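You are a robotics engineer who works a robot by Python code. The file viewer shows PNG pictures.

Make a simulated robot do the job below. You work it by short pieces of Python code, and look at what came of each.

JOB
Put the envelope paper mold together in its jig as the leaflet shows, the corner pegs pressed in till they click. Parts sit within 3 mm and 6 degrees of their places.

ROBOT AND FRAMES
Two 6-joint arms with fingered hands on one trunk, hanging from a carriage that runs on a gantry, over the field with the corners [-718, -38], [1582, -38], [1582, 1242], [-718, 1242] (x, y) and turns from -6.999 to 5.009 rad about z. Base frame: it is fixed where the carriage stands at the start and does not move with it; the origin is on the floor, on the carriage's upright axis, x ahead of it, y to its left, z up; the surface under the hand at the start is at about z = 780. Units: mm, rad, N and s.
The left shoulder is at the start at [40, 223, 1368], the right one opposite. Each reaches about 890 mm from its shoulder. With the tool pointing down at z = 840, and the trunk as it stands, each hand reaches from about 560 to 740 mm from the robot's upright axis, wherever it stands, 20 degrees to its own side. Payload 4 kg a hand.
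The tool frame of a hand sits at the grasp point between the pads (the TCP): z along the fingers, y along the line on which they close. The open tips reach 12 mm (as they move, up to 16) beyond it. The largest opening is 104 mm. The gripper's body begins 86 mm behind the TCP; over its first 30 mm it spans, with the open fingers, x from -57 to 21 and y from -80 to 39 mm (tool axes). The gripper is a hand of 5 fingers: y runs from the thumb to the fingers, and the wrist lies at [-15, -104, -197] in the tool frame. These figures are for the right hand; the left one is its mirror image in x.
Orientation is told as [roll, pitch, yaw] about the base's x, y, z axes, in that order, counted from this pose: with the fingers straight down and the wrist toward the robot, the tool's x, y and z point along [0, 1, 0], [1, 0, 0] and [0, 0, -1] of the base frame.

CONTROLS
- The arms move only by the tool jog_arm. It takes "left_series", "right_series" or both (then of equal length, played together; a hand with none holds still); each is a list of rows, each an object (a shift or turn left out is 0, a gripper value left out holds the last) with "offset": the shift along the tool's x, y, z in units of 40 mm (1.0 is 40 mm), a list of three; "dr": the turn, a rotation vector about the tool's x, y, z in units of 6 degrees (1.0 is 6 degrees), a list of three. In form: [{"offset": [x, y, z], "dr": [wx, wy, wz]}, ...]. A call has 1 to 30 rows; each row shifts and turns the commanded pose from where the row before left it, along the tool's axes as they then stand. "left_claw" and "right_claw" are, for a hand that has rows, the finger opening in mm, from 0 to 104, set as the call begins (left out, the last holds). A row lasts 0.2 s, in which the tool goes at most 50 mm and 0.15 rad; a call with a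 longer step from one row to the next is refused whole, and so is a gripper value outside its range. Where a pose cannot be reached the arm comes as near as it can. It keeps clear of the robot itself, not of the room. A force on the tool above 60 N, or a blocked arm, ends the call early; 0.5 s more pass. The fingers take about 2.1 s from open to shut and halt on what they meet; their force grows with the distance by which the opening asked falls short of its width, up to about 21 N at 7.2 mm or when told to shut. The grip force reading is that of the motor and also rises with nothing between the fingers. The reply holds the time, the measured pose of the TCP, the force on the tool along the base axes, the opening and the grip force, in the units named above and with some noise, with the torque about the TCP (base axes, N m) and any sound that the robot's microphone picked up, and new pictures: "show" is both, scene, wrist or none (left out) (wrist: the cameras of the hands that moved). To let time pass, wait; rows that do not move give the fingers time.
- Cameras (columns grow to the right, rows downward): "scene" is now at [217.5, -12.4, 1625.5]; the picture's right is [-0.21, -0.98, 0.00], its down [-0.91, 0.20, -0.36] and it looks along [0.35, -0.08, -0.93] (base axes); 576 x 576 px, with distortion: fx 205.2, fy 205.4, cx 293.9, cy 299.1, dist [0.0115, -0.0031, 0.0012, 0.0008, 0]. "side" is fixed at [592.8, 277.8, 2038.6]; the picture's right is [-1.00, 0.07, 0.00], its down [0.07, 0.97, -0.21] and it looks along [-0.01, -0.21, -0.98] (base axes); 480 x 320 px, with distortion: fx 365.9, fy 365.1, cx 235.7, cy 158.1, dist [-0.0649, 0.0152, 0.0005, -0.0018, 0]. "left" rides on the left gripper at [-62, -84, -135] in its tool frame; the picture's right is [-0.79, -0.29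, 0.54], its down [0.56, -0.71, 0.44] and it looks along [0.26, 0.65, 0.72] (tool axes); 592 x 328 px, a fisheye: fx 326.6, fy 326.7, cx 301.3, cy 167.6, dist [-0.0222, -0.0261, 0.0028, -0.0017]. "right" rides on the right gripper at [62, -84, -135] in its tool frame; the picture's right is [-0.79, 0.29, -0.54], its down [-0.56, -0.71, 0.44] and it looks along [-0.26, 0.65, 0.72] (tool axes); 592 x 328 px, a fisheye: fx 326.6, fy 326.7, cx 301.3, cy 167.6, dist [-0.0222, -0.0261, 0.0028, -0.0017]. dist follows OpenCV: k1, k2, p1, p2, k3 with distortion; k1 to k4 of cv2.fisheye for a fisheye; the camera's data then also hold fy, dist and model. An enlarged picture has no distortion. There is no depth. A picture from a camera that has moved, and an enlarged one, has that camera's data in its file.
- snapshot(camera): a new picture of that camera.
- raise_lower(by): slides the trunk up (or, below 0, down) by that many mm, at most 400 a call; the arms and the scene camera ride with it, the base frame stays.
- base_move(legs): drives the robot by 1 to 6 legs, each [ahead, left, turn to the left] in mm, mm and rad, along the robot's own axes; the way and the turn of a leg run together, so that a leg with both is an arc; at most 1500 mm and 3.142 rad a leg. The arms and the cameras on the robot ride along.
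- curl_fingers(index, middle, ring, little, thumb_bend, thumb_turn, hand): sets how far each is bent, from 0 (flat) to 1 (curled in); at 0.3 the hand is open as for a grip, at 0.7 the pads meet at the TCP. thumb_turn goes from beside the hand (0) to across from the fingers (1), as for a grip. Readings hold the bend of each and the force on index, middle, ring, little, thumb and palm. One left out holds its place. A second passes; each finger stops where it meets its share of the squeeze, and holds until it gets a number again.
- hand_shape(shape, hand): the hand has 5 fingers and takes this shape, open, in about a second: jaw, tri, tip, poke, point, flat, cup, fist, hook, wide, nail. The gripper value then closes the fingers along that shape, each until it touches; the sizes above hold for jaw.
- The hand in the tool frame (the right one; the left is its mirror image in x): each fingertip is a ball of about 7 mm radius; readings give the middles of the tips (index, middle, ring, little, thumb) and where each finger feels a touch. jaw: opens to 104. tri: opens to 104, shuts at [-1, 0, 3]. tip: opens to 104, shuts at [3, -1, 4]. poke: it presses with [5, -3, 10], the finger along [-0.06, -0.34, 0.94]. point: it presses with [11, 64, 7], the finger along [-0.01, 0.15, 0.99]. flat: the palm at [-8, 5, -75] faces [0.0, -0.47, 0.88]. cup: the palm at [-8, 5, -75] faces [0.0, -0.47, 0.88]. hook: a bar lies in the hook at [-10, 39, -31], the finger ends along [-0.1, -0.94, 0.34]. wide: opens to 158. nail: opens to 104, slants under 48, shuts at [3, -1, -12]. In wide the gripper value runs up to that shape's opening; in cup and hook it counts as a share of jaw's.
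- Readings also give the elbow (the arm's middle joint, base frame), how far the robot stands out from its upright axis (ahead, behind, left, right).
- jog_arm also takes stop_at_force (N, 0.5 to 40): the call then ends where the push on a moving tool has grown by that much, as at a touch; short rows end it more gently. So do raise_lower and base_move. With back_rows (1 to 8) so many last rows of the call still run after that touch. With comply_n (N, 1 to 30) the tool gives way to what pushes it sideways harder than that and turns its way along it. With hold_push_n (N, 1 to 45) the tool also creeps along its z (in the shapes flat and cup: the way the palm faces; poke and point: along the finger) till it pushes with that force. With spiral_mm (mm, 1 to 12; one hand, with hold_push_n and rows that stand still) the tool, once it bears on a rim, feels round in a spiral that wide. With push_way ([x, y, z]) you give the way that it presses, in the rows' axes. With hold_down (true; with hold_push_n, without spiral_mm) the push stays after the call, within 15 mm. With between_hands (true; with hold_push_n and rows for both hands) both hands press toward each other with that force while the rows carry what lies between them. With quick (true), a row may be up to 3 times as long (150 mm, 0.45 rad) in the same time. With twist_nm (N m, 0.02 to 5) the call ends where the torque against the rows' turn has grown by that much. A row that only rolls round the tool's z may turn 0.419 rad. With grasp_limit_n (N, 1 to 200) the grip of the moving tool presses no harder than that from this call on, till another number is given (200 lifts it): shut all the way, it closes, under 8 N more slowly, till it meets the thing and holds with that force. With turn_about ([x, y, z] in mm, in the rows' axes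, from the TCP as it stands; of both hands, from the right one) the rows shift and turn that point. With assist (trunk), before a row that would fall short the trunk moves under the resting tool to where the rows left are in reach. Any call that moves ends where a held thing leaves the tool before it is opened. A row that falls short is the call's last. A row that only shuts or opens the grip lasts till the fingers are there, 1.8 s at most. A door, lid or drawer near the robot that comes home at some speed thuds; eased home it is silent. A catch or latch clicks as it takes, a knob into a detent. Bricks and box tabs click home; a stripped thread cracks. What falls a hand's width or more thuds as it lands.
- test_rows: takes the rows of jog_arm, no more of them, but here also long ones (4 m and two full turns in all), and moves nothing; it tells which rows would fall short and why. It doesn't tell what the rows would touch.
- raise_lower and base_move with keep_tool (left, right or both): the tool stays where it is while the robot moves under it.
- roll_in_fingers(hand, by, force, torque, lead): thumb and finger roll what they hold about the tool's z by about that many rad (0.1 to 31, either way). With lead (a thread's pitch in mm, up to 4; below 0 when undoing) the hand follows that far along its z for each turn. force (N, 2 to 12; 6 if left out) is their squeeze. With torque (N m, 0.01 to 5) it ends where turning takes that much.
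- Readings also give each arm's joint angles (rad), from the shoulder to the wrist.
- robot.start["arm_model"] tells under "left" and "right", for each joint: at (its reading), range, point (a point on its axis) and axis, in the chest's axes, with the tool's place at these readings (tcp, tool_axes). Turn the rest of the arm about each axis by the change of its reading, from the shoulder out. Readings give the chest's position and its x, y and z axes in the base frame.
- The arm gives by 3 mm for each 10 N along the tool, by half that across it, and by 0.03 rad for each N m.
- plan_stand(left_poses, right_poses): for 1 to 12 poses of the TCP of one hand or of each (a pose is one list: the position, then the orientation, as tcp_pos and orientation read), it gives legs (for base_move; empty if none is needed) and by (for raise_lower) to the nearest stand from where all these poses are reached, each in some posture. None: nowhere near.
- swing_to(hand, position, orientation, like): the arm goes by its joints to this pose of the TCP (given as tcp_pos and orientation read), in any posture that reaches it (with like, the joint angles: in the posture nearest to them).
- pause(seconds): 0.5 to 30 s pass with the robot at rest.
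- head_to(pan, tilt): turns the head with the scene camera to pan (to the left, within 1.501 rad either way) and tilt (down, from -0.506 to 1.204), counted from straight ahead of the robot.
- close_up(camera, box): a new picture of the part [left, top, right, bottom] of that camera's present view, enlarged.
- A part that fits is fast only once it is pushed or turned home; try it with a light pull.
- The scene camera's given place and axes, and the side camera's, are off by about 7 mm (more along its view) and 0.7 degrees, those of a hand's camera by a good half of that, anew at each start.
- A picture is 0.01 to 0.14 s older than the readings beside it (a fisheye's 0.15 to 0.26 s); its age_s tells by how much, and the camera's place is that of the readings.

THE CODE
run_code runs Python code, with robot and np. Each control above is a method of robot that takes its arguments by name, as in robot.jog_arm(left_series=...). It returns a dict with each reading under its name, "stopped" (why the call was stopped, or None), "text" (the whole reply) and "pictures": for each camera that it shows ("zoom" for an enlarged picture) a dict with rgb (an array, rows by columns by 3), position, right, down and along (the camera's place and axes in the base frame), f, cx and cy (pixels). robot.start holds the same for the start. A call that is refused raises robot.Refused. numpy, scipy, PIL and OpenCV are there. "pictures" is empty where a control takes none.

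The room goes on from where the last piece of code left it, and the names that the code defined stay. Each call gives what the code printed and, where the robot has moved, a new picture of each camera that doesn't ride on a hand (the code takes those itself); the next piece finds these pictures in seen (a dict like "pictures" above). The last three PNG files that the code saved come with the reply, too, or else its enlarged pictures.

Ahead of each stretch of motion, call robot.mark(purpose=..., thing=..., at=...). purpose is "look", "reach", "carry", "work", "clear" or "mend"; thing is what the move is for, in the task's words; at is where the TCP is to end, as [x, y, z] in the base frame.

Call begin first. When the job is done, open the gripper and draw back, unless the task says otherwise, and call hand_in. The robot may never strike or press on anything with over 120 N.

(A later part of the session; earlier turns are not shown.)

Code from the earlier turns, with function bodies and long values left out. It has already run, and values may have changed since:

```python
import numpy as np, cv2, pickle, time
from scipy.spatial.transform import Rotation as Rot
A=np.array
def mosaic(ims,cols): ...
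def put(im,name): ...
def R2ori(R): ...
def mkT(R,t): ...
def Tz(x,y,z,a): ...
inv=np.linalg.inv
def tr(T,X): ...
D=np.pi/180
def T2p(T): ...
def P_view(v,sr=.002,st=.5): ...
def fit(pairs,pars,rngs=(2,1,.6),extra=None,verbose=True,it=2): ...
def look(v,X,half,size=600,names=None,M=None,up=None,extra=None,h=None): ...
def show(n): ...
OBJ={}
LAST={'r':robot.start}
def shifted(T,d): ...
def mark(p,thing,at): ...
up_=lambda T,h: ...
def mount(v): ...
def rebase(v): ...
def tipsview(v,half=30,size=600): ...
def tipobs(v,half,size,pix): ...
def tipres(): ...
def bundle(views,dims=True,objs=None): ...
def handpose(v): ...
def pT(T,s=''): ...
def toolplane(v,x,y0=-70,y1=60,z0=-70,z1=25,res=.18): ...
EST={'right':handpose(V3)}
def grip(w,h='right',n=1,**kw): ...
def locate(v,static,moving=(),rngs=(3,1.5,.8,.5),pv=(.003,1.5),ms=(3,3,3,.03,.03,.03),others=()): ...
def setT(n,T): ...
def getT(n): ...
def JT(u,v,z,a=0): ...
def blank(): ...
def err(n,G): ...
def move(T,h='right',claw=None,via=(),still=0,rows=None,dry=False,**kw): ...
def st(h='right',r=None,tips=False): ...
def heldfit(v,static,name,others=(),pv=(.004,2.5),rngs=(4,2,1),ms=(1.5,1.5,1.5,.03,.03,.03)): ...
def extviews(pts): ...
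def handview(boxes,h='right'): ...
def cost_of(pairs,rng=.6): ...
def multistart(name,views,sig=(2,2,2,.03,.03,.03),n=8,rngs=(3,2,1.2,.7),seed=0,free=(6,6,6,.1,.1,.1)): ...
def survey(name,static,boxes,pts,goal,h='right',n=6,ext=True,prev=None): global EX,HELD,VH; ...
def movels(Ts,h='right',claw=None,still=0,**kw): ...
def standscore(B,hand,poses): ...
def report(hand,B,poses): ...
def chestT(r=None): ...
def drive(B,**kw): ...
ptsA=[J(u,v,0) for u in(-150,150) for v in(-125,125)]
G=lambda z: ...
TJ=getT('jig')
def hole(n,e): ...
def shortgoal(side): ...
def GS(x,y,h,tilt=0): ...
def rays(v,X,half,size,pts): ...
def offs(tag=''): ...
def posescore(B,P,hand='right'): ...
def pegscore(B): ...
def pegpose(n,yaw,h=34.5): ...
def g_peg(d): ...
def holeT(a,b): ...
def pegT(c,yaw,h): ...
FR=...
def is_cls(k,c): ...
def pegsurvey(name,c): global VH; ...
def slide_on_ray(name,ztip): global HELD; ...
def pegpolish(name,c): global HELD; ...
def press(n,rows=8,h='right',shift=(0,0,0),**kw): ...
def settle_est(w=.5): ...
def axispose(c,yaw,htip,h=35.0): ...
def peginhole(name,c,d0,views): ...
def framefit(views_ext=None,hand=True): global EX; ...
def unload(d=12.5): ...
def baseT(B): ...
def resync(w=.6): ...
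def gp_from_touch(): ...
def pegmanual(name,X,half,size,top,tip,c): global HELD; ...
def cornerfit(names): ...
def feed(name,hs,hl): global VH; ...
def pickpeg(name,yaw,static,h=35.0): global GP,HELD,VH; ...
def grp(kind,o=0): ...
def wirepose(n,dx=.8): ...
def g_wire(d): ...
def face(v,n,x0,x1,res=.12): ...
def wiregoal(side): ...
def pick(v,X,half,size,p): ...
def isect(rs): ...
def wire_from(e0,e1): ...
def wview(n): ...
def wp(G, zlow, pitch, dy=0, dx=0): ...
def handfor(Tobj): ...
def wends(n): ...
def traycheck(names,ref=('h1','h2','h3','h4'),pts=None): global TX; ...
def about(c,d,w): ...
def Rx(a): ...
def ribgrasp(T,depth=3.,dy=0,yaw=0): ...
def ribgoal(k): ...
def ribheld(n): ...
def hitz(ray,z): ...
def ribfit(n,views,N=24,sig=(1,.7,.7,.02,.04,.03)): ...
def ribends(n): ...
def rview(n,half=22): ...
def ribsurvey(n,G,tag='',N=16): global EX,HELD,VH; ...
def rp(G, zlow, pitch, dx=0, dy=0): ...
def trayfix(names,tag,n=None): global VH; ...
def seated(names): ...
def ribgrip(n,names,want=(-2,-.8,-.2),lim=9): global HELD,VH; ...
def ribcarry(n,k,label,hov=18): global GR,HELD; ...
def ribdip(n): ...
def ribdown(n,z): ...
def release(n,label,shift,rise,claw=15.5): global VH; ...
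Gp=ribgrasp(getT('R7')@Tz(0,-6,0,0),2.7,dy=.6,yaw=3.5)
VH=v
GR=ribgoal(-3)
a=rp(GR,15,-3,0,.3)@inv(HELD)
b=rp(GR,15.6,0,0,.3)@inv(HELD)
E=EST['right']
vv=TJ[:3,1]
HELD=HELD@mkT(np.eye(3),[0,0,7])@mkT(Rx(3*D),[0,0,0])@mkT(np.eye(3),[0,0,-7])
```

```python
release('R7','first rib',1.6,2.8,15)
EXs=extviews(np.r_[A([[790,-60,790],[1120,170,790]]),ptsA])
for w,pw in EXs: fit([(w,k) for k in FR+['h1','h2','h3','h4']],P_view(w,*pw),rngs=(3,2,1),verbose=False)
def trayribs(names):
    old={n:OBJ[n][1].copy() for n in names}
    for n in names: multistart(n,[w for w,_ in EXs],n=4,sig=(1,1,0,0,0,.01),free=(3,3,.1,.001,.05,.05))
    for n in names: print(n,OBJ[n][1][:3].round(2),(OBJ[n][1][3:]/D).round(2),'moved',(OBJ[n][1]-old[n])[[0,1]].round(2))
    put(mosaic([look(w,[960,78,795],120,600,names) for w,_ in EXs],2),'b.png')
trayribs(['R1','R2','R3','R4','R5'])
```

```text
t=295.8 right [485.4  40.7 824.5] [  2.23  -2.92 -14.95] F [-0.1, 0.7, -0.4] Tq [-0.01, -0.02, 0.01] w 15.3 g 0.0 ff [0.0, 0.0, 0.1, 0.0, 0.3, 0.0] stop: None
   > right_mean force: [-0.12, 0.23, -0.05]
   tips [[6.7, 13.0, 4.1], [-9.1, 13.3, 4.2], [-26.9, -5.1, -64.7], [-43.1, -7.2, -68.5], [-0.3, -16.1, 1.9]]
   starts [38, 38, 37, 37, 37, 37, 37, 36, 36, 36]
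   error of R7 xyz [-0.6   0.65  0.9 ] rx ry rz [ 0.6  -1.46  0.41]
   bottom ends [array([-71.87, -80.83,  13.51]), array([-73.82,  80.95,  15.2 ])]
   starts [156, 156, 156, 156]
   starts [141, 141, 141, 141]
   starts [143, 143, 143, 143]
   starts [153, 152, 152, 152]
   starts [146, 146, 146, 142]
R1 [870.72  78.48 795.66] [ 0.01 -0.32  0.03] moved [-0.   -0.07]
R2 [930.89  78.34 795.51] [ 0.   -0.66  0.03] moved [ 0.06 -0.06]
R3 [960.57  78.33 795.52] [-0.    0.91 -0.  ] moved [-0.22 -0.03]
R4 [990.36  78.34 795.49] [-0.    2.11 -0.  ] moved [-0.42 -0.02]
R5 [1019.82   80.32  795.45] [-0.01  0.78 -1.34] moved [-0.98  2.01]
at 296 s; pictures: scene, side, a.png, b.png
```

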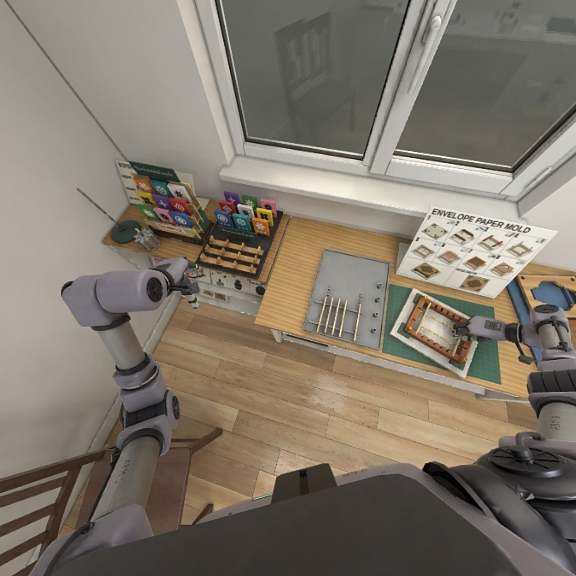

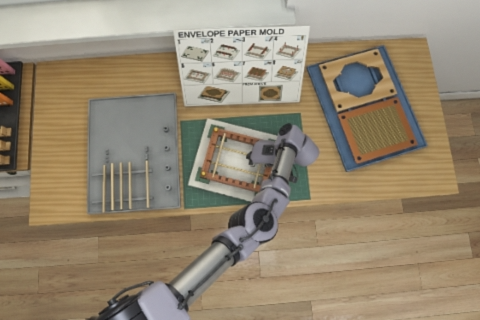

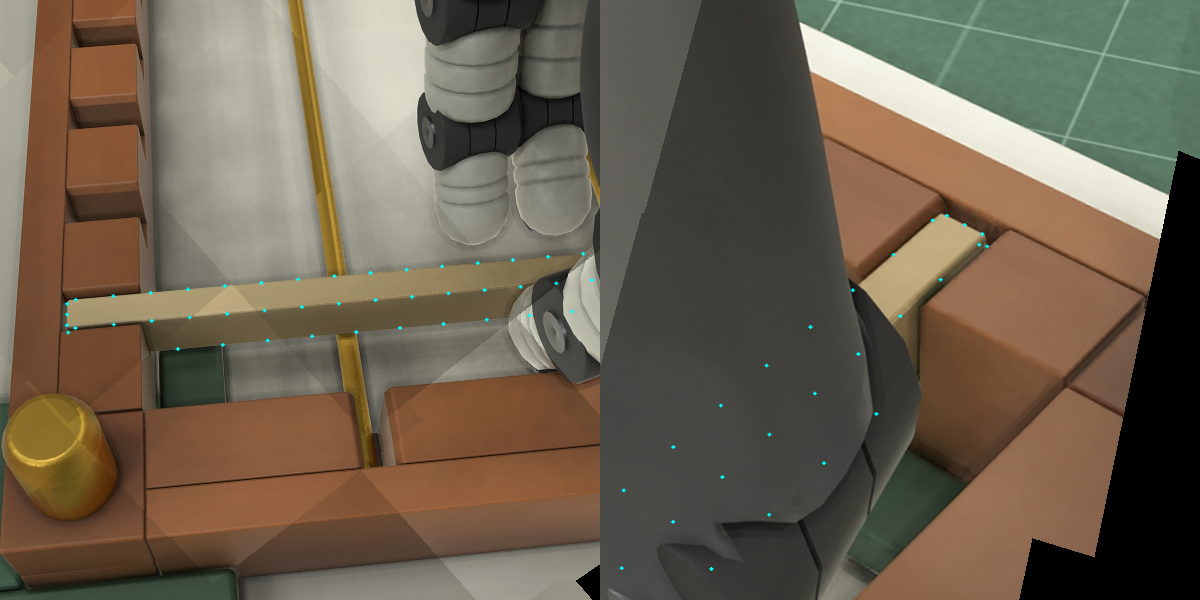

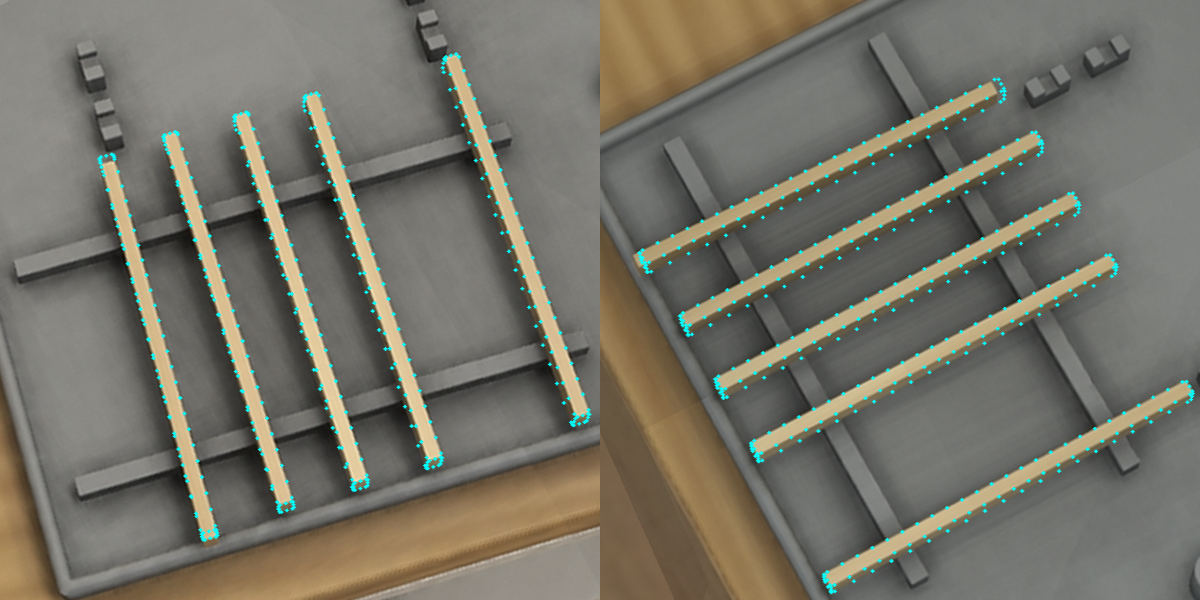

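```python
OBJ['R5'][1][1]+=2.5
for n in('R1','R2','R3','R4','R5'): OBJ[n][1][3:5]=0; OBJ[n][1][2]=795.55
for n in('R1','R2','R3','R4','R5'): multistart(n,[w for w,_ in EXs],n=6,sig=(.5,1,0,0,0,.005),free=(3,3,.05,.001,.001,.05)); show(n)
put(mosaic([look(w,[960,78,795],120,600,['R1','R2','R3','R4','R5']) for w,_ in EXs],2),'b.png')
def ribreach(n,label,names,dy=.6):
    global Gp
    Gp=ribgrasp(getT(n),2.6,dy=dy,yaw=3.3); pT(Gp); mark('reach',label,Gp)
    E=EST['right']; a=E.copy(); a[2,3]=866; b=Gp.copy(); b[2,3]=860
    assert move(up_(Gp,18),via=[a,b],blend=[20,22],dry=True)
    r=move(up_(Gp,18),via=[a,b],blend=[20,22],still=3,v0=6)
    trayfix(names,'hover',n)
ribreach('R5','third rib',['R2','R3','R4','R5'])
```

```text
starts [155, 155, 155, 155, 155, 155]
R1    [870.67  78.45 795.56] [ 0.01 -0.    0.03]
   starts [139, 139, 139, 139, 139, 139]
R2    [930.78  78.35 795.53] [ 0.   -0.    0.03]
   starts [139, 139, 139, 139, 139, 139]
R3    [960.74  78.34 795.53] [-0.  0.  0.]
   starts [145, 145, 145, 145, 145, 145]
R4    [990.72  78.34 795.53] [-0.    0.01 -0.01]
   starts [160, 160, 160, 160, 160, 160]
R5    [1020.01   83.3   795.53] [ 0.    0.   -1.35]
 [1020.98   85.3   807.05] [ 0.   -3.    1.95]
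sim ok True min margin 0.42 min sv 0.039 max step 0.22 end [ 0.1   0.02  1.64  0.66 -1.43 -1.11] sv end 0.46
19 rows: every row is in reach
t=300.3 right [1021.3   87.1  824.8] [ 0.46 -3.15  1.78] F [0.9, 0.4, -0.3] Tq [0.02, 0.01, 0.02] w 13.1 g 0.1 ff [0.1, 0.1, 0.1, 0.0, 0.0, 0.0] stop: None
   > right_mean force: [0.02, 0.09, -0.16]
fit n=194 med=0.45 sigma, 0.032 mm, inl 1.00
   matches [('right', 'R2', 40), ('right', 'R3', 37), ('right', 'R4', 61), ('right', 'R5', 56)] d [ 0.001  0.001 -0.002  0.762  1.486  1.061]
   hand vis [1021.52   85.29  824.02] [ 0.36 -3.23  1.84]
   hand read [1021.3   87.1  824.8] [ 0.46 -3.15  1.78]
   hover cmd [1022.51   84.32  824.83] read-cmd [-1.21  2.78 -0.03] est-cmd [-0.99  0.97 -0.81]
   tips [[6.6, 14.4, 3.3], [-10.3, 14.0, 3.4], [-25.9, -7.1, -55.4], [-41.9, -9.4, -61.7], [0.1, -15.0, 2.8]]
   rib top centre in tool [-2.04 -2.55 17.36]
at 300 s; pictures: scene, side, b.png, a.png
```

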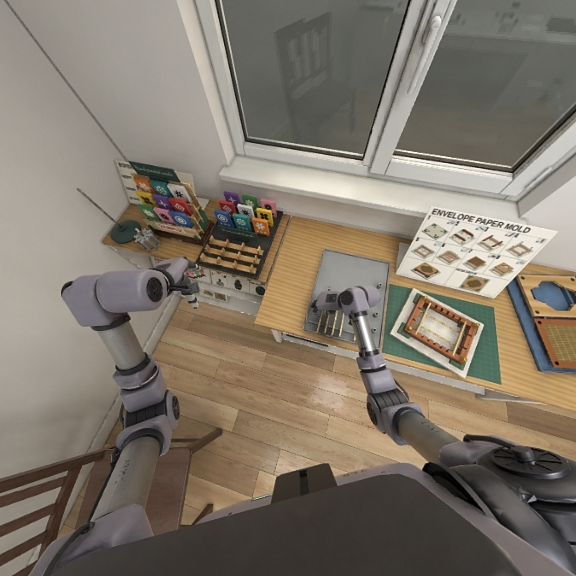

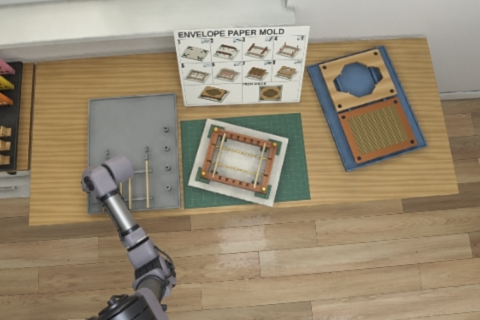

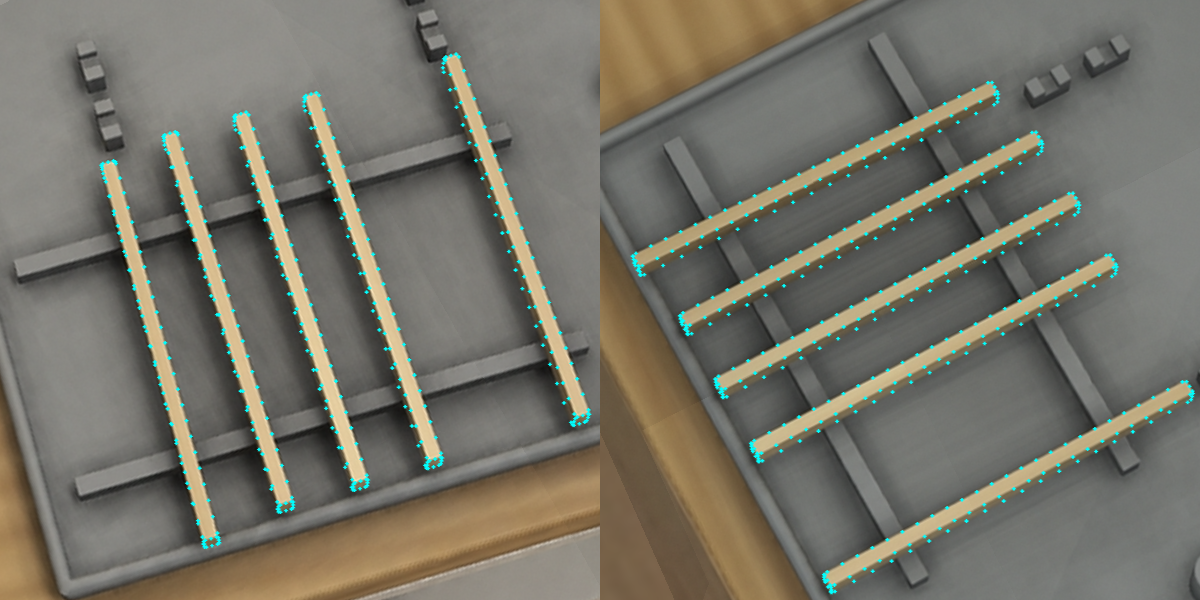

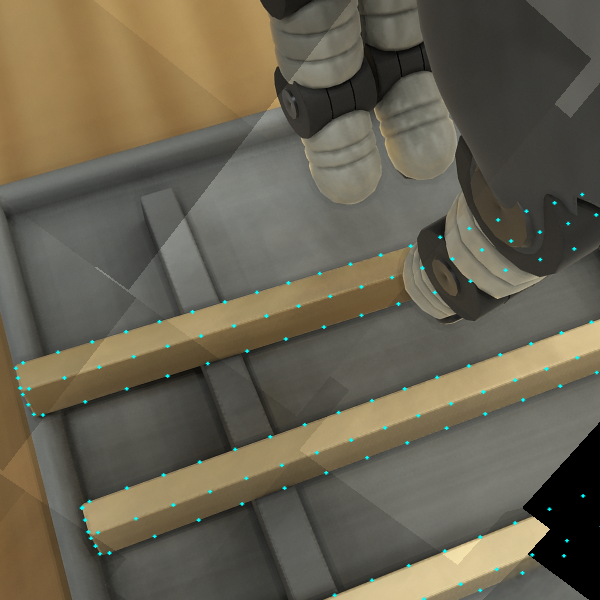

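```python
def ribdescend(n,names,bias=.6):
    T=shifted(Gp,[bias,0,0]); T[:3,:3]=EST['right'][:3,:3]
    r=move(T,via=[up_(T,11)],blend=3,vmax=6,v0=4,v1=2,acc=4,still=3)
    trayfix(names,'down',n)
ribdescend('R5',['R2','R3','R4','R5'])
```

```text
t=302.0 right [1022.3   84.9  807.9] [ 0.46 -3.15  1.78] F [-0.3, 0.1, -0.6] Tq [-0.01, -0.03, 0.0] w 13.1 g 0.1 ff [0.0, 0.0, 0.0, 0.0, 0.0, 0.0] stop: None
   > right_mean force: [0.28, 0.22, -0.11]
fit n=196 med=0.58 sigma, 0.035 mm, inl 1.00
   matches [('right', 'R2', 38), ('right', 'R3', 34), ('right', 'R4', 64), ('right', 'R5', 60)] d [ 0.001  0.001 -0.001 -1.539  1.033 -0.238]
   hand vis [1021.2    85.45  806.9 ] [ 0.37 -3.21  1.83]
   hand read [1022.3   84.9  807.9] [ 0.46 -3.15  1.78]
   down cmd [1022.57   84.34  807.86] read-cmd [-0.27  0.56  0.04] est-cmd [-1.37  1.12 -0.96]
   tips [[6.6, 14.4, 3.3], [-10.3, 14.0, 3.4], [-25.9, -7.1, -55.4], [-41.9, -9.4, -61.7], [0.1, -15.0, 2.8]]
   rib top centre in tool [-2.11 -1.28  0.29]
at 302 s; pictures: scene, side, a.png
```

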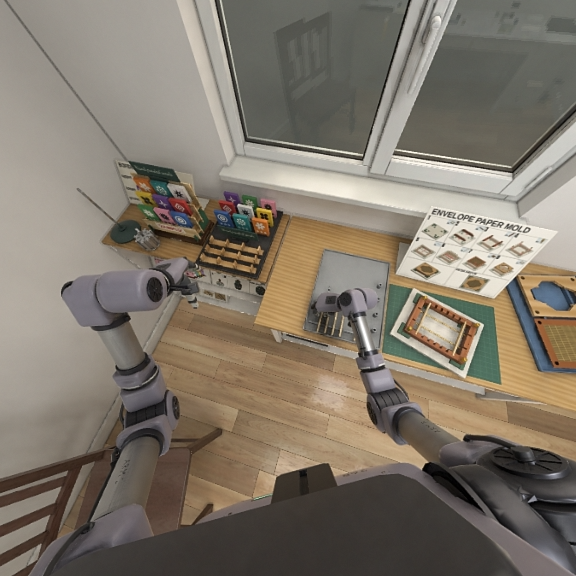

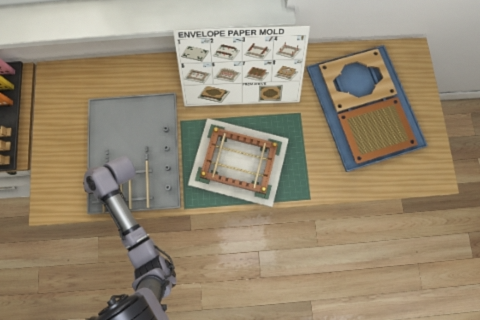

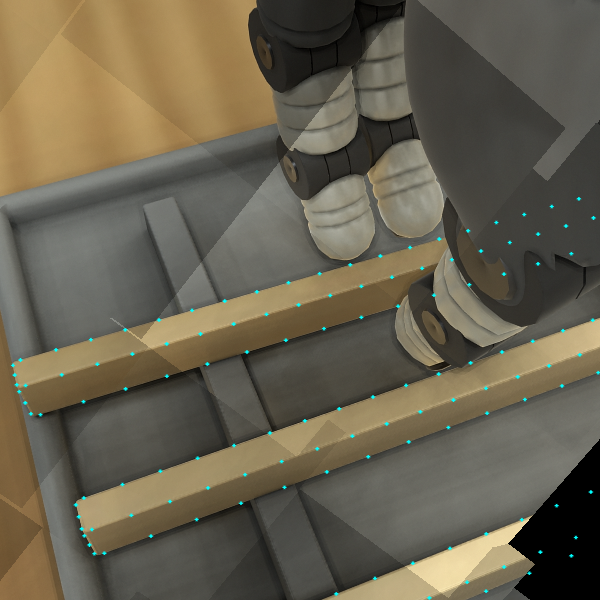

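```python
def ribgrip(n,names,lim=9):
    global HELD,VH
    ztop=tr(inv(EST['right']),tr(getT(n),[0,0,11]))
    grip(0,n=3,grasp_limit_n=lim); ff=LAST['r']['right_finger forces']; assert ff[4]>5 and min(ff[:2])>1.5
    v=handview([[0,10,592,328]]); v.d[:]=VH.d; VH=v
    EST['right']=handpose(VH)
    multistart(n,[VH],n=20,sig=(1,.5,.1,.005,.04,.03),free=(4,3,.15,.01,.1,.15)); show(n); HELD=ribheld(n)
    put(mosaic([look(VH,tr(getT(n),[0,35,6]),60,500,[n]),look(VH,tr(getT(n),[0,-70,6]),30,500,[n])],2),'a.png')
ribgrip('R5',[])
```

```text
t=303.8 right [1022.3   84.9  807.9] [ 0.46 -3.15  1.78] F [-0.3, 0.0, 0.2] Tq [-0.03, 0.01, -0.05] w 1.8 g 8.9 ff [4.4, 4.0, 0.1, 0.1, 8.5, 0.1] stop: None
   > right_mean force: [-0.15, 0.15, 0.19]
   > right_touch: [[6.6, 4.5, 3.9], [-10.6, 2.8, 3.2], -, -, [-0.9, -2.8, 2.6]]
   tips [[6.3, 9.5, 3.8], [-9.8, 7.7, 3.9], [-27.2, -5.8, -63.2], [-41.5, -8.6, -67.3], [0.0, -8.3, 2.7]] chest [963.9, 566.1, 1369.5]
   starts [41, 41, 41, 40, 40, 40, 40, 40, 40, 40, 11, 10, 8, 8, 7, 7, 7, 6, 4, 4]
R5    [1022.38   83.15  795.84] [-1.21  0.09 -2.44]
   rib top centre in tool [-2.11  1.14  0.12] pitch(+v end up), roll, yaw vs hand [-1.69  3.33 -4.24]
at 304 s; pictures: scene, side, a.png
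```

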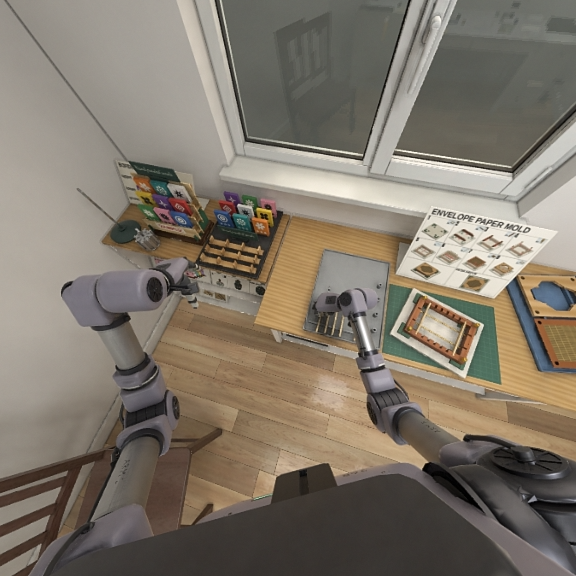

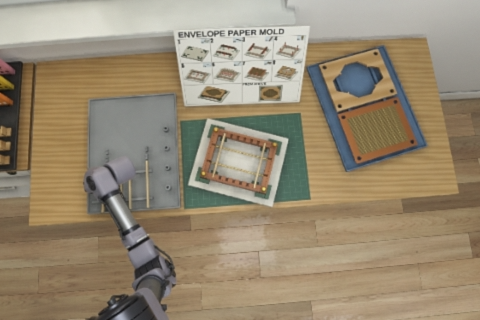

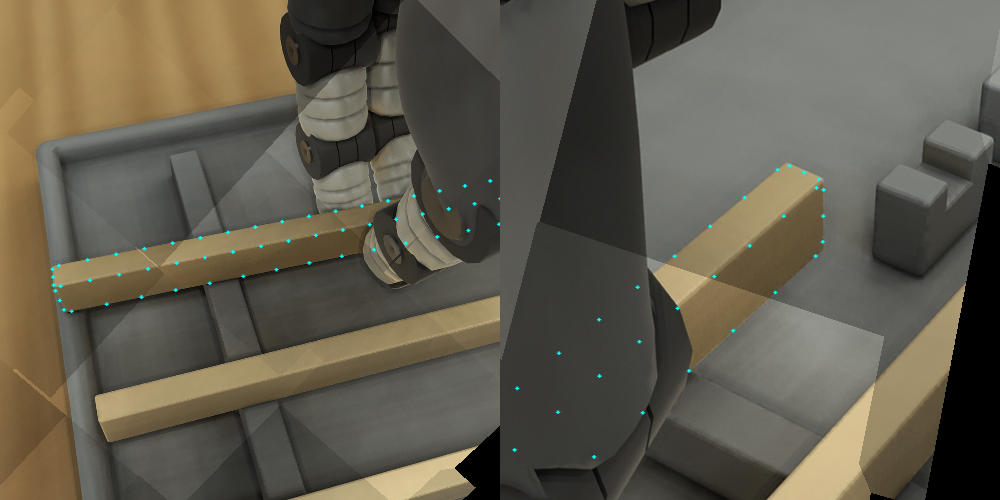

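```python
PIT=-1.7
def ribcarry(n,k,label,zl=30):
    global GR,HELD
    GR=ribgoal(k)@Tz(0,.35,0,0); Gt=rp(GR,zl,PIT)@inv(HELD); pT(Gt); E=EST['right']; mark('carry',label,up_(Gt,14.5-zl))
    a=E.copy(); a[2,3]=868; b=Gt.copy(); b[2,3]=867
    assert move(Gt,via=[a,b],blend=[28,15],dry=True)
    r=move(Gt,via=[a,b],blend=[28,15],still=3,v0=5,vmax=38,acc=9)
    return ribsurvey(n,GR,'hover')
def keeproll(T):
    # same place of the rib, but no roll correction by the hand unless it is large
    return T
def ribpitch(n): return T2p(inv(GR)@getT(n))[3]/D
def ribaim(n,zlow,dy=0):
    e=T2p(inv(GR)@getT(n)); p=float(np.clip(e[3]/D,-2.3,-1.3)); roll=np.clip(e[4]/D,-1.2,1.2)
    return rp(GR,zlow,p,0,dy)@mkT(Rot.from_rotvec([0,roll*D,0]).as_matrix(),[0,0,0])@inv(HELD)
def ribdip(n):
    r=move(ribaim(n,22.3),via=[ribaim(n,27.5)],blend=1.2,vmax=4,v0=3,v1=2,acc=3,wmax=.015,still=3)
    return ribsurvey(n,GR,'dip')
def ribdown(n,z):
    r=move(ribaim(n,z,.2),via=[ribaim(n,21.5,.2)],blend=1,vmax=3.5,v0=2,v1=2,acc=3,wmax=.015,still=3)
    return ribsurvey(n,GR,'down')
e=ribcarry('R5',-2,'third rib')
```

```text
[505.32  38.88 838.48] [ -0.13  -3.26 -14.4 ]
sim ok True min margin 0.42 min sv 0.144 max step 0.23 end [-0.22  1.11  0.91  2.1  -1.18 -1.83] sv end 0.14
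18 rows: every row is in reach
t=308.8 right [503.7  39.3 839.2] [  0.06  -3.21 -14.21] F [-0.1, -0.4, -0.1] Tq [0.02, -0.01, -0.01] w 1.8 g 8.5 ff [4.6, 3.5, 0.0, 0.0, 8.1, 0.0] stop: None
   > right_mean force: [0.05, 0.04, -0.12]
   > right_touch: [[6.8, 4.4, 4.2], [-9.3, 2.6, 3.0], -, -, [-0.3, -2.7, 3.4]]
   starts [121, 121, 121, 121, 121, 121, 121, 121, 120, 120, 120, 120, 120, 120, 95, 79]
fit n=1558 med=0.63 sigma, 0.110 mm, inl 0.89
   matches [('right', 59), ('scene', 62), ('side', 44)]
   error of R5 xyz [-1.14 -0.46 20.3 ] rx ry rz [-2.01 -0.64  0.51]
   hand vis [504.51  38.76 839.75] [ -0.09  -3.38 -14.02]
   rib top centre in tool [-2.11  0.6  -0.  ] pitch(+v end up), roll, yaw vs hand [-2.07  2.82 -4.09]
   bottom ends [array([-48.29, -81.53,  36.6 ]), array([-50.47,  80.15,  30.92])]
   R5 hover cmd [506.7   37.76 839.44] read-cmd [-3.    1.54 -0.24] est-cmd [-2.19  1.    0.31]
at 309 s; pictures: scene, side, a.png
```

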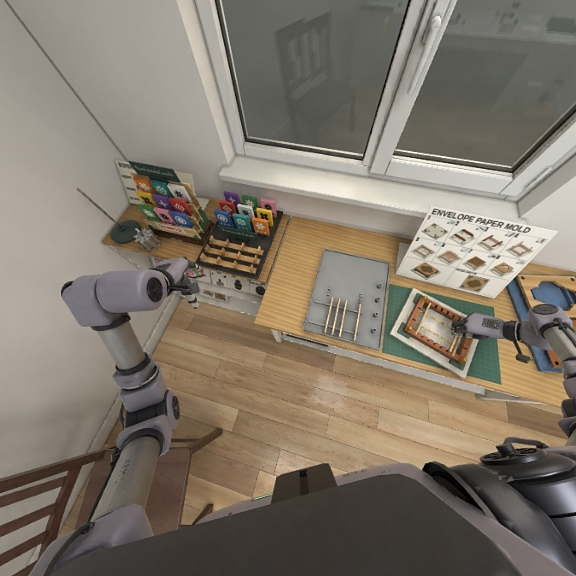

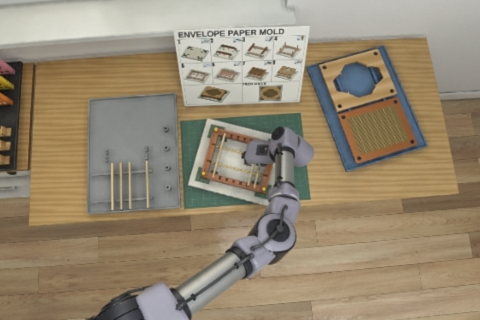

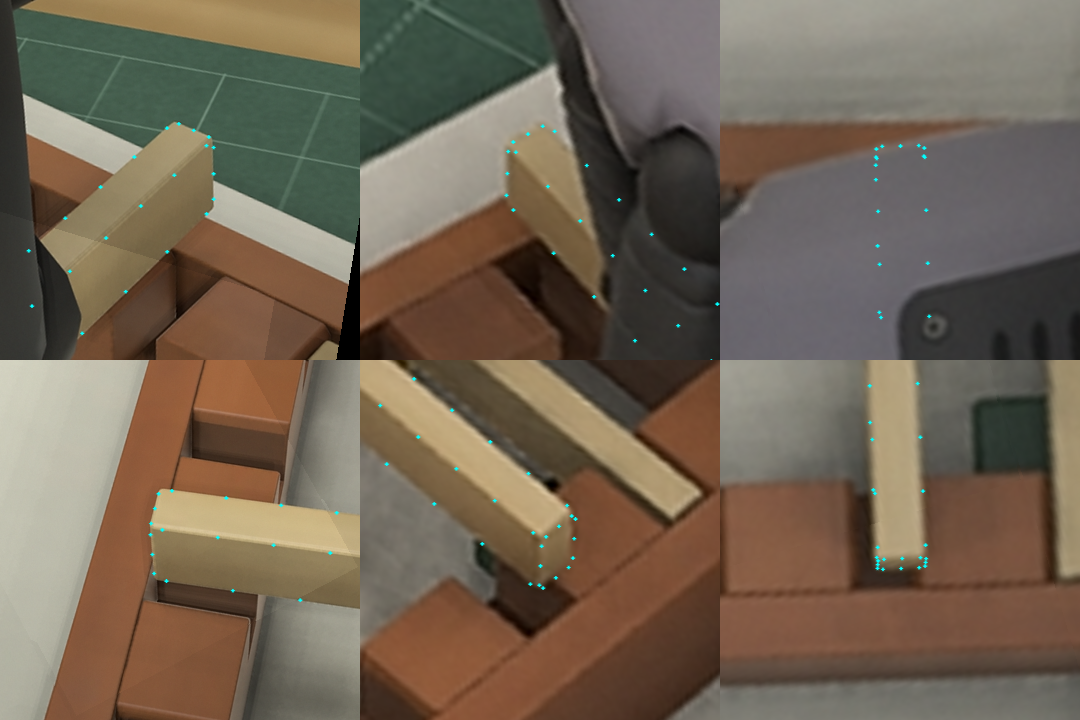

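```python
e=ribdip('R5')
```

```text
t=310.3 right [506.8  38.2 832.7] [  0.    -3.15 -14.67] F [0.9, -0.1, -0.7] Tq [0.01, 0.0, -0.01] w 1.8 g 9.0 ff [4.6, 3.7, 0.1, 0.1, 8.3, 0.0] stop: None
   > right_mean force: [-0.4, -0.03, -0.36]
   > right_touch: [[5.5, 4.2, 3.8], [-10.8, 3.4, 3.1], -, -, [-0.1, -2.9, 3.4]]
   starts [122, 122, 122, 122, 122, 122, 122, 122, 122, 122, 122, 122, 122, 122, 122, 81]
fit n=1553 med=0.61 sigma, 0.107 mm, inl 0.89
   matches [('right', 59), ('scene', 56), ('side', 45)]
   error of R5 xyz [ 1.    0.65 12.36] rx ry rz [-1.91 -0.6   0.43]
   hand vis [506.96  39.09 831.76] [ -0.08  -3.35 -14.53]
   rib top centre in tool [-2.1   0.56 -0.05] pitch(+v end up), roll, yaw vs hand [-1.95  2.82 -3.67]
   bottom ends [array([-46.27, -80.41,  28.52]), array([-48.21,  81.28,  23.13])]
   R5 dip cmd [507.95  37.83 830.82] read-cmd [-1.15  0.37  1.88] est-cmd [-0.99  1.25  0.94]
at 310 s; pictures: scene, side, a.png
```

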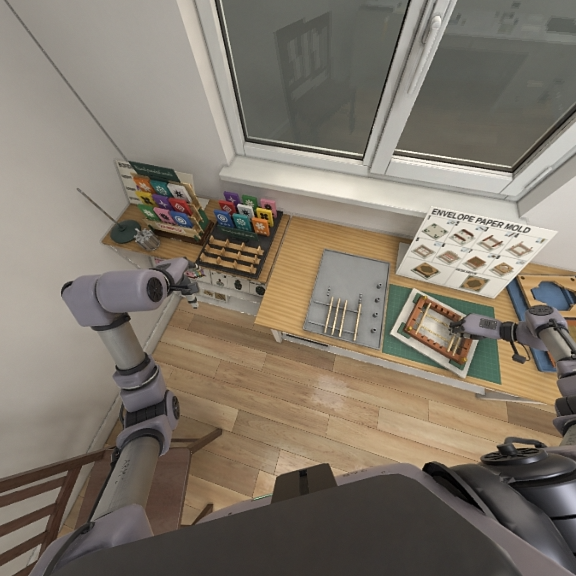

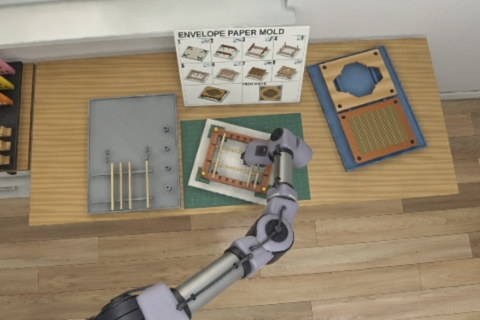

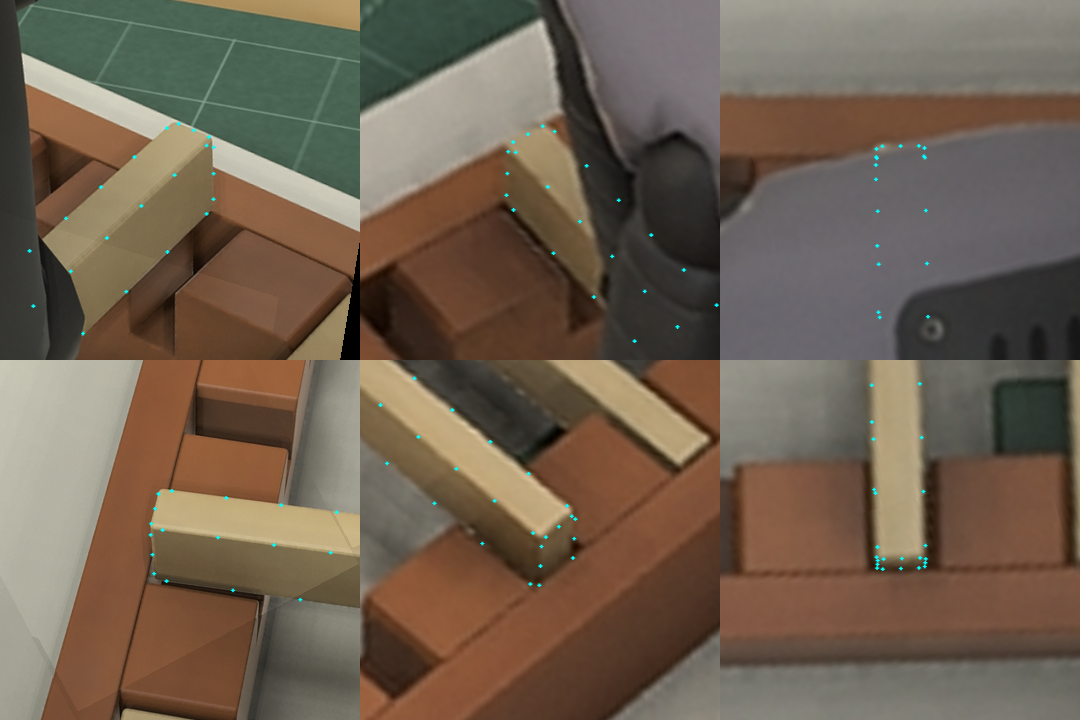

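```python
EST['right'][:3,3]+=A([-.35,0,0])
e=ribdown('R5',14.7)
```

```text
t=311.8 right [506.2  40.4 823.7] [  0.    -3.27 -15.24] F [-0.4, -0.7, 0.9] Tq [-0.01, -0.01, 0.01] w 1.8 g 9.7 ff [4.7, 3.3, 0.0, 0.0, 8.1, 0.0] stop: None
   > right_mean force: [-0.31, -0.07, -0.17]
   > right_touch: [[6.1, 4.9, 4.0], [-9.9, 3.1, 2.3], -, -, [-0.7, -3.0, 2.7]]
   starts [106, 105, 105, 105, 105, 105, 105, 105, 105, 105, 105, 105, 105, 98, 73, 42]
fit n=1528 med=0.61 sigma, 0.110 mm, inl 0.90
   matches [('right', 53), ('scene', 44), ('side', 37)]
   error of R5 xyz [0.19 0.83 4.2 ] rx ry rz [-1.31 -0.63  0.01]
   hand vis [506.32  39.52 823.62] [ -0.07  -3.38 -15.04]
   rib top centre in tool [-2.23  0.49 -0.04] pitch(+v end up), roll, yaw vs hand [-1.37  2.79 -3.59]
   bottom ends [array([-47.67, -80.27,  19.52]), array([-48.45,  81.49,  15.81])]
   R5 down cmd [507.22  37.73 822.4 ] read-cmd [-1.02  2.67  1.3 ] est-cmd [-0.9   1.79  1.23]
at 312 s; pictures: scene, side, a.png
```

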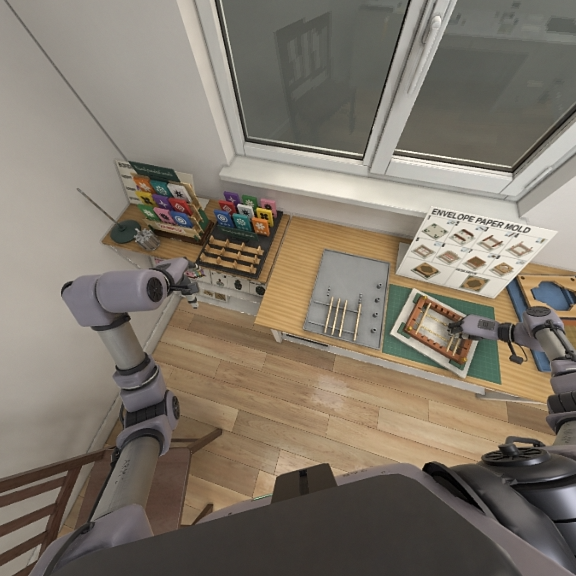

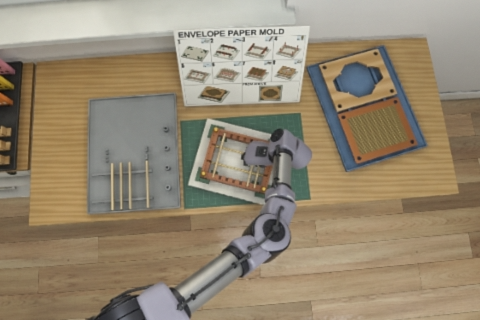

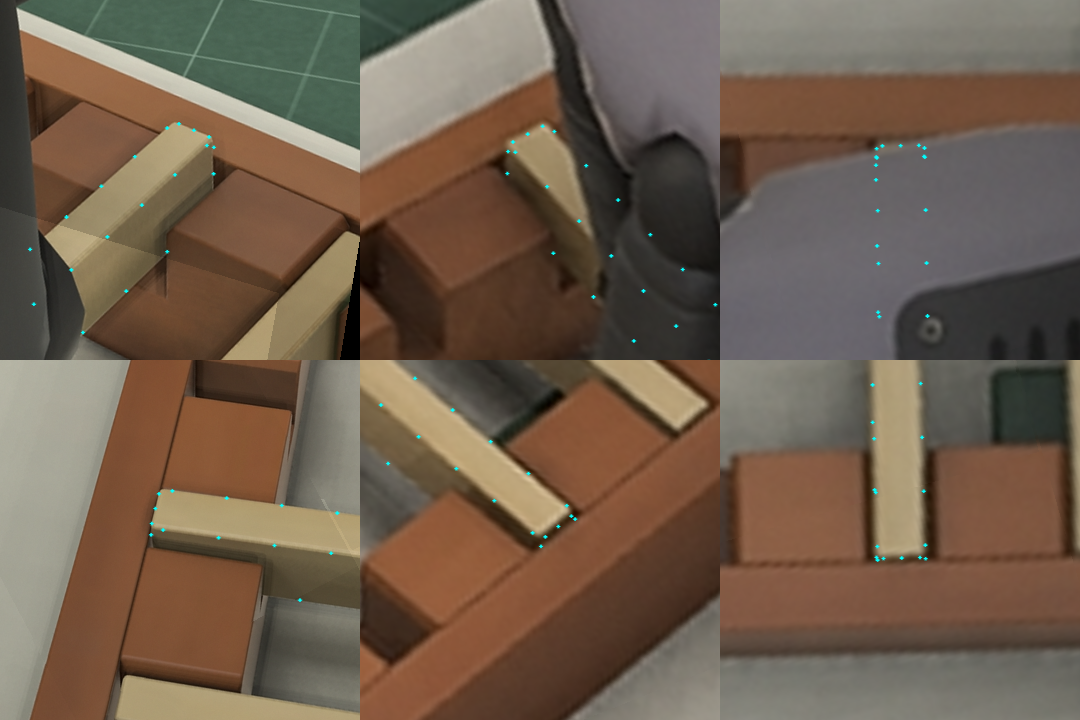

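```python
release('R5','third rib',2.4,2.0,14.5)
```

```text
t=313.1 right [508.8  37.9 826. ] [  0.    -3.38 -15.13] F [-1.0, 0.3, -0.1] Tq [-0.05, 0.02, 0.01] w 16.0 g 0.2 ff [0.0, 0.0, 0.1, 0.1, 0.1, 0.0] stop: None
   > right_mean force: [-0.09, 0.27, -0.1]
   tips [[7.4, 13.6, 4.3], [-10.2, 13.8, 4.4], [-26.6, -7.8, -59.7], [-41.3, -10.0, -64.7], [0.2, -15.6, 1.4]]
   starts [38, 37, 37, 37, 35, 35, 35, 35, 34, 33]
   error of R5 xyz [ 0.16  0.09 -0.53] rx ry rz [-0.34 -0.06 -0.09]
   bottom ends [array([-47.83, -81.03,  13.41]), array([-48.34,  80.76,  12.46])]
at 313 s; pictures: scene, side, a.png
```

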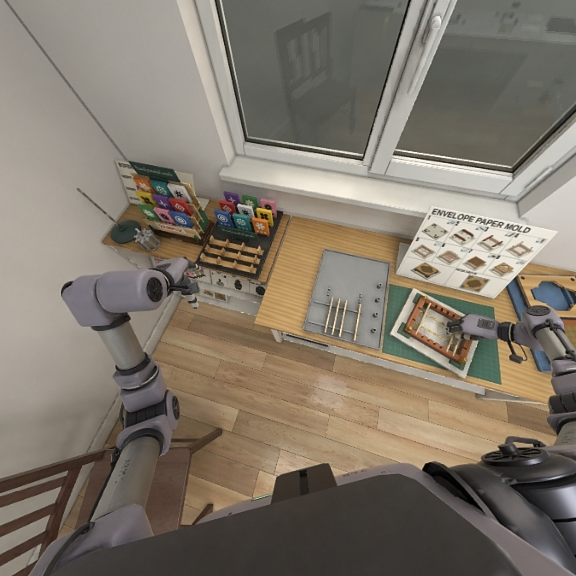

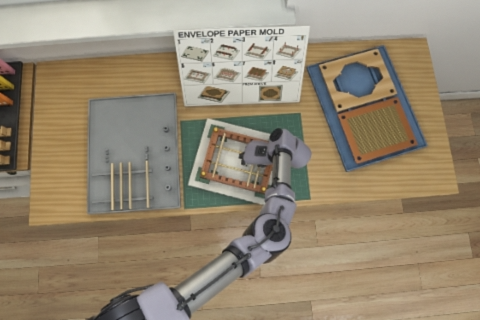

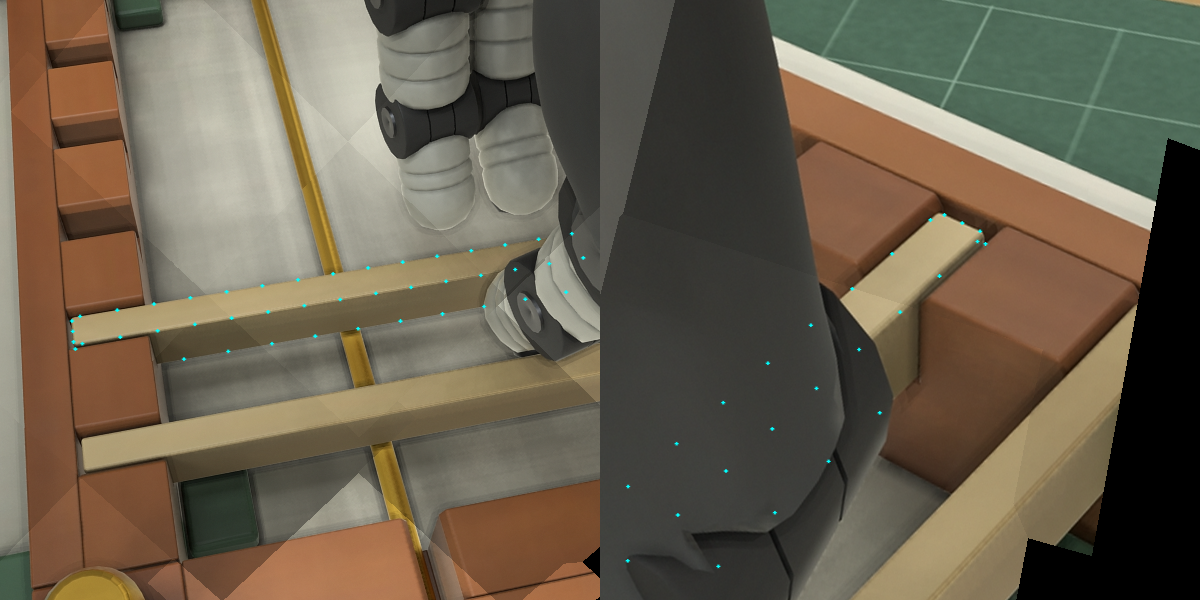

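```python
def hovercheck(n):
    p=tr(inv(EST['right']),tr(getT(n),[0,0,11])); assert abs(p[0]+2)<4 and abs(p[1]+2.2)<3.5 and 13<p[2]<24,p
NM=['R1','R2','R3','R4']
ribreach('R4','fourth rib',NM,dy=.8); hovercheck('R4')
ribdescend('R4',NM)
```

```text
[991.84  80.36 807.06] [-0.   -2.99  3.29]
sim ok True min margin 0.50 min sv 0.136 max step 0.22 end [ 0.07  0.1   1.67  0.73 -1.43 -1.12] sv end 0.45
17 rows: every row is in reach
t=317.4 right [991.5  82.8 821.8] [-0.06 -2.81  2.92] F [-0.2, 0.4, 0.5] Tq [-0.02, 0.05, -0.01] w 13.5 g 0.0 ff [0.0, 0.0, 0.1, 0.0, 0.1, 0.0] stop: None
   > right_mean force: [0.11, -0.01, -0.22]
fit n=207 med=0.61 sigma, 0.043 mm, inl 1.00
   matches [('right', 'R1', 51), ('right', 'R2', 38), ('right', 'R3', 63), ('right', 'R4', 55)] d [-0.002 -0.002 -0.001  1.855  1.242  0.066]
   hand vis [990.94  80.62 821.95] [-0.05 -2.65  2.93]
   hand read [991.5  82.8 821.8] [-0.06 -2.81  2.92]
   hover cmd [992.98  79.84 824.3 ] read-cmd [-1.48  2.96 -2.5 ] est-cmd [-2.04  0.78 -2.35]
   tips [[7.4, 13.6, 4.3], [-10.2, 13.8, 4.4], [-25.7, -7.4, -55.5], [-41.7, -9.4, -62.4], [0.0, -15.8, 3.2]]
   rib top centre in tool [-2.25 -1.04 15.4 ]
t=318.9 right [993.6  81.2 808.6] [-0.06 -2.81  2.92] F [0.5, -1.1, 0.1] Tq [-0.02, -0.02, 0.03] w 13.5 g 0.0 ff [0.1, 0.1, 0.1, 0.0, 0.0, 0.1] stop: None
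   > right_mean force: [0.26, -0.16, -0.07]
fit n=204 med=0.73 sigma, 0.045 mm, inl 1.00
   matches [('right', 'R1', 48), ('right', 'R2', 36), ('right', 'R3', 61), ('right', 'R4', 59)] d [-0.002 -0.002 -0.001 -0.145  0.234  0.325]
   hand vis [993.27  81.07 807.95] [-0.07 -2.65  2.93]
   hand read [993.6  81.2 808.6] [-0.06 -2.81  2.92]
   down cmd [994.48  79.58 809.41] read-cmd [-0.88  1.62 -0.81] est-cmd [-1.21  1.49 -1.46]
   tips [[7.4, 13.6, 4.3], [-10.2, 13.8, 4.4], [-25.7, -7.4, -55.5], [-41.7, -9.4, -62.4], [0.0, -15.8, 3.2]]
   rib top centre in tool [-2.59 -2.75  1.3 ]
at 319 s; pictures: scene, side, a.png
```

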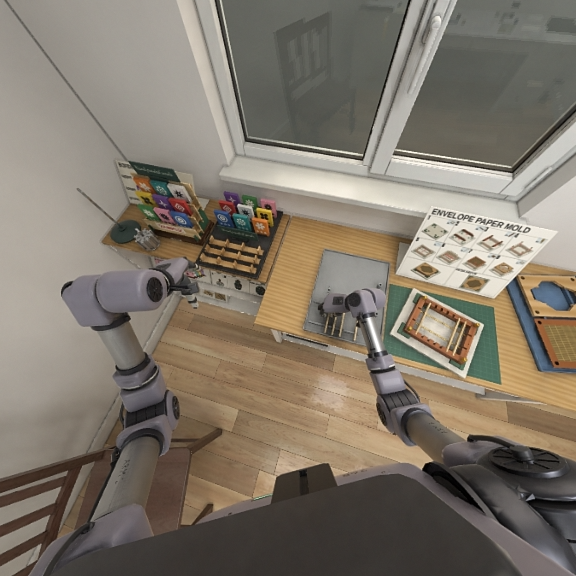

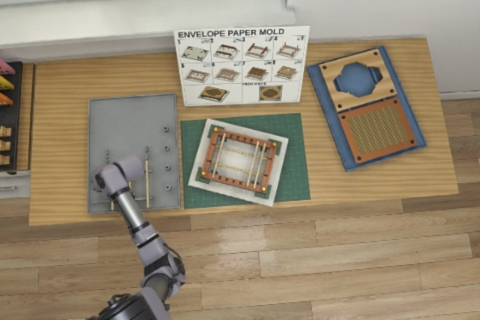

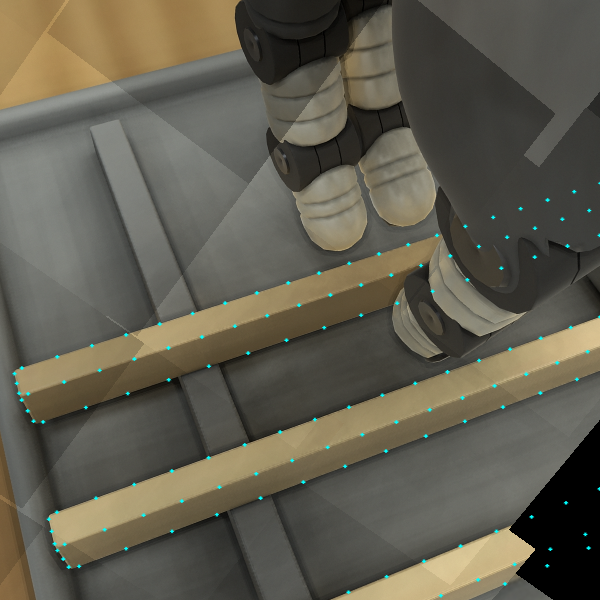

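```python
def centre(n,want=(-2,-.5,.3)):
    E=EST['right']; d=tr(inv(E),tr(getT(n),[0,0,11]))-A(want); d[0]=0
    if abs(d[1])>1.3 or abs(d[2])>.8: move(shifted(E,E[:3,:3]@d*.8),rows=2,quiet=True); return True
centre('R4')
def ribgrip(n,names,lim=9):
    global HELD,VH
    grip(0,n=3,grasp_limit_n=lim); ff=LAST['r']['right_finger forces']; assert ff[4]>5 and min(ff[:2])>1.5
    v=handview([[0,10,592,328]]); v.d[:]=VH.d; VH=v
    if names: fit([(VH,k) for k in names],P_view(VH,.003,1.5),rngs=(3,2,1,.6),verbose=False)
    EST['right']=handpose(VH)
    p=OBJ[n][1]; q=tr(EST['right'],[-2,.3,5]); p[0]=q[0]; p[5]=R2ori(EST['right'][:3,:3])[2]-3.9*D
    multistart(n,[VH],n=20,sig=(1,.5,.1,.005,.04,.02),free=(4,3,.15,.01,.1,.15)); show(n); HELD=ribheld(n)
    put(mosaic([look(VH,tr(getT(n),[0,35,6]),60,500,[n]),look(VH,tr(getT(n),[0,-70,6]),30,500,[n])],2),'a.png')
ribgrip('R4',['R1','R2','R3'])
```

```text
t=321.5 right [991.7  81.2 807.5] [-0.06 -2.81  2.92] F [-0.5, -0.3, -0.3] Tq [0.01, 0.03, -0.01] w 3.2 g 9.4 ff [4.6, 4.0, 0.0, 0.1, 8.5, 0.0] stop: None
   > right_mean force: [-0.11, 0.12, -0.03]
   > right_touch: [[6.5, 4.2, 2.9], [-10.1, 3.3, 2.8], -, -, [-0.9, -2.6, 3.1]]
   tips [[5.4, 9.2, 4.8], [-10.0, 7.8, 2.5], [-26.9, -7.0, -63.1], [-41.9, -9.6, -68.9], [0.3, -6.8, 3.4]] chest [963.9, 566.1, 1369.5]
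   starts [40, 40, 40, 40, 40, 40, 40, 40, 40, 40, 40, 40, 40, 40, 40, 40, 14, 13, 11, 11]
R4    [993.99  78.53 795.75] [-0.64  0.48 -0.86]
   rib top centre in tool [-2.32  1.72  0.2 ] pitch(+v end up), roll, yaw vs hand [-0.66  3.16 -3.78]
at 322 s; pictures: scene, side, a.png
```

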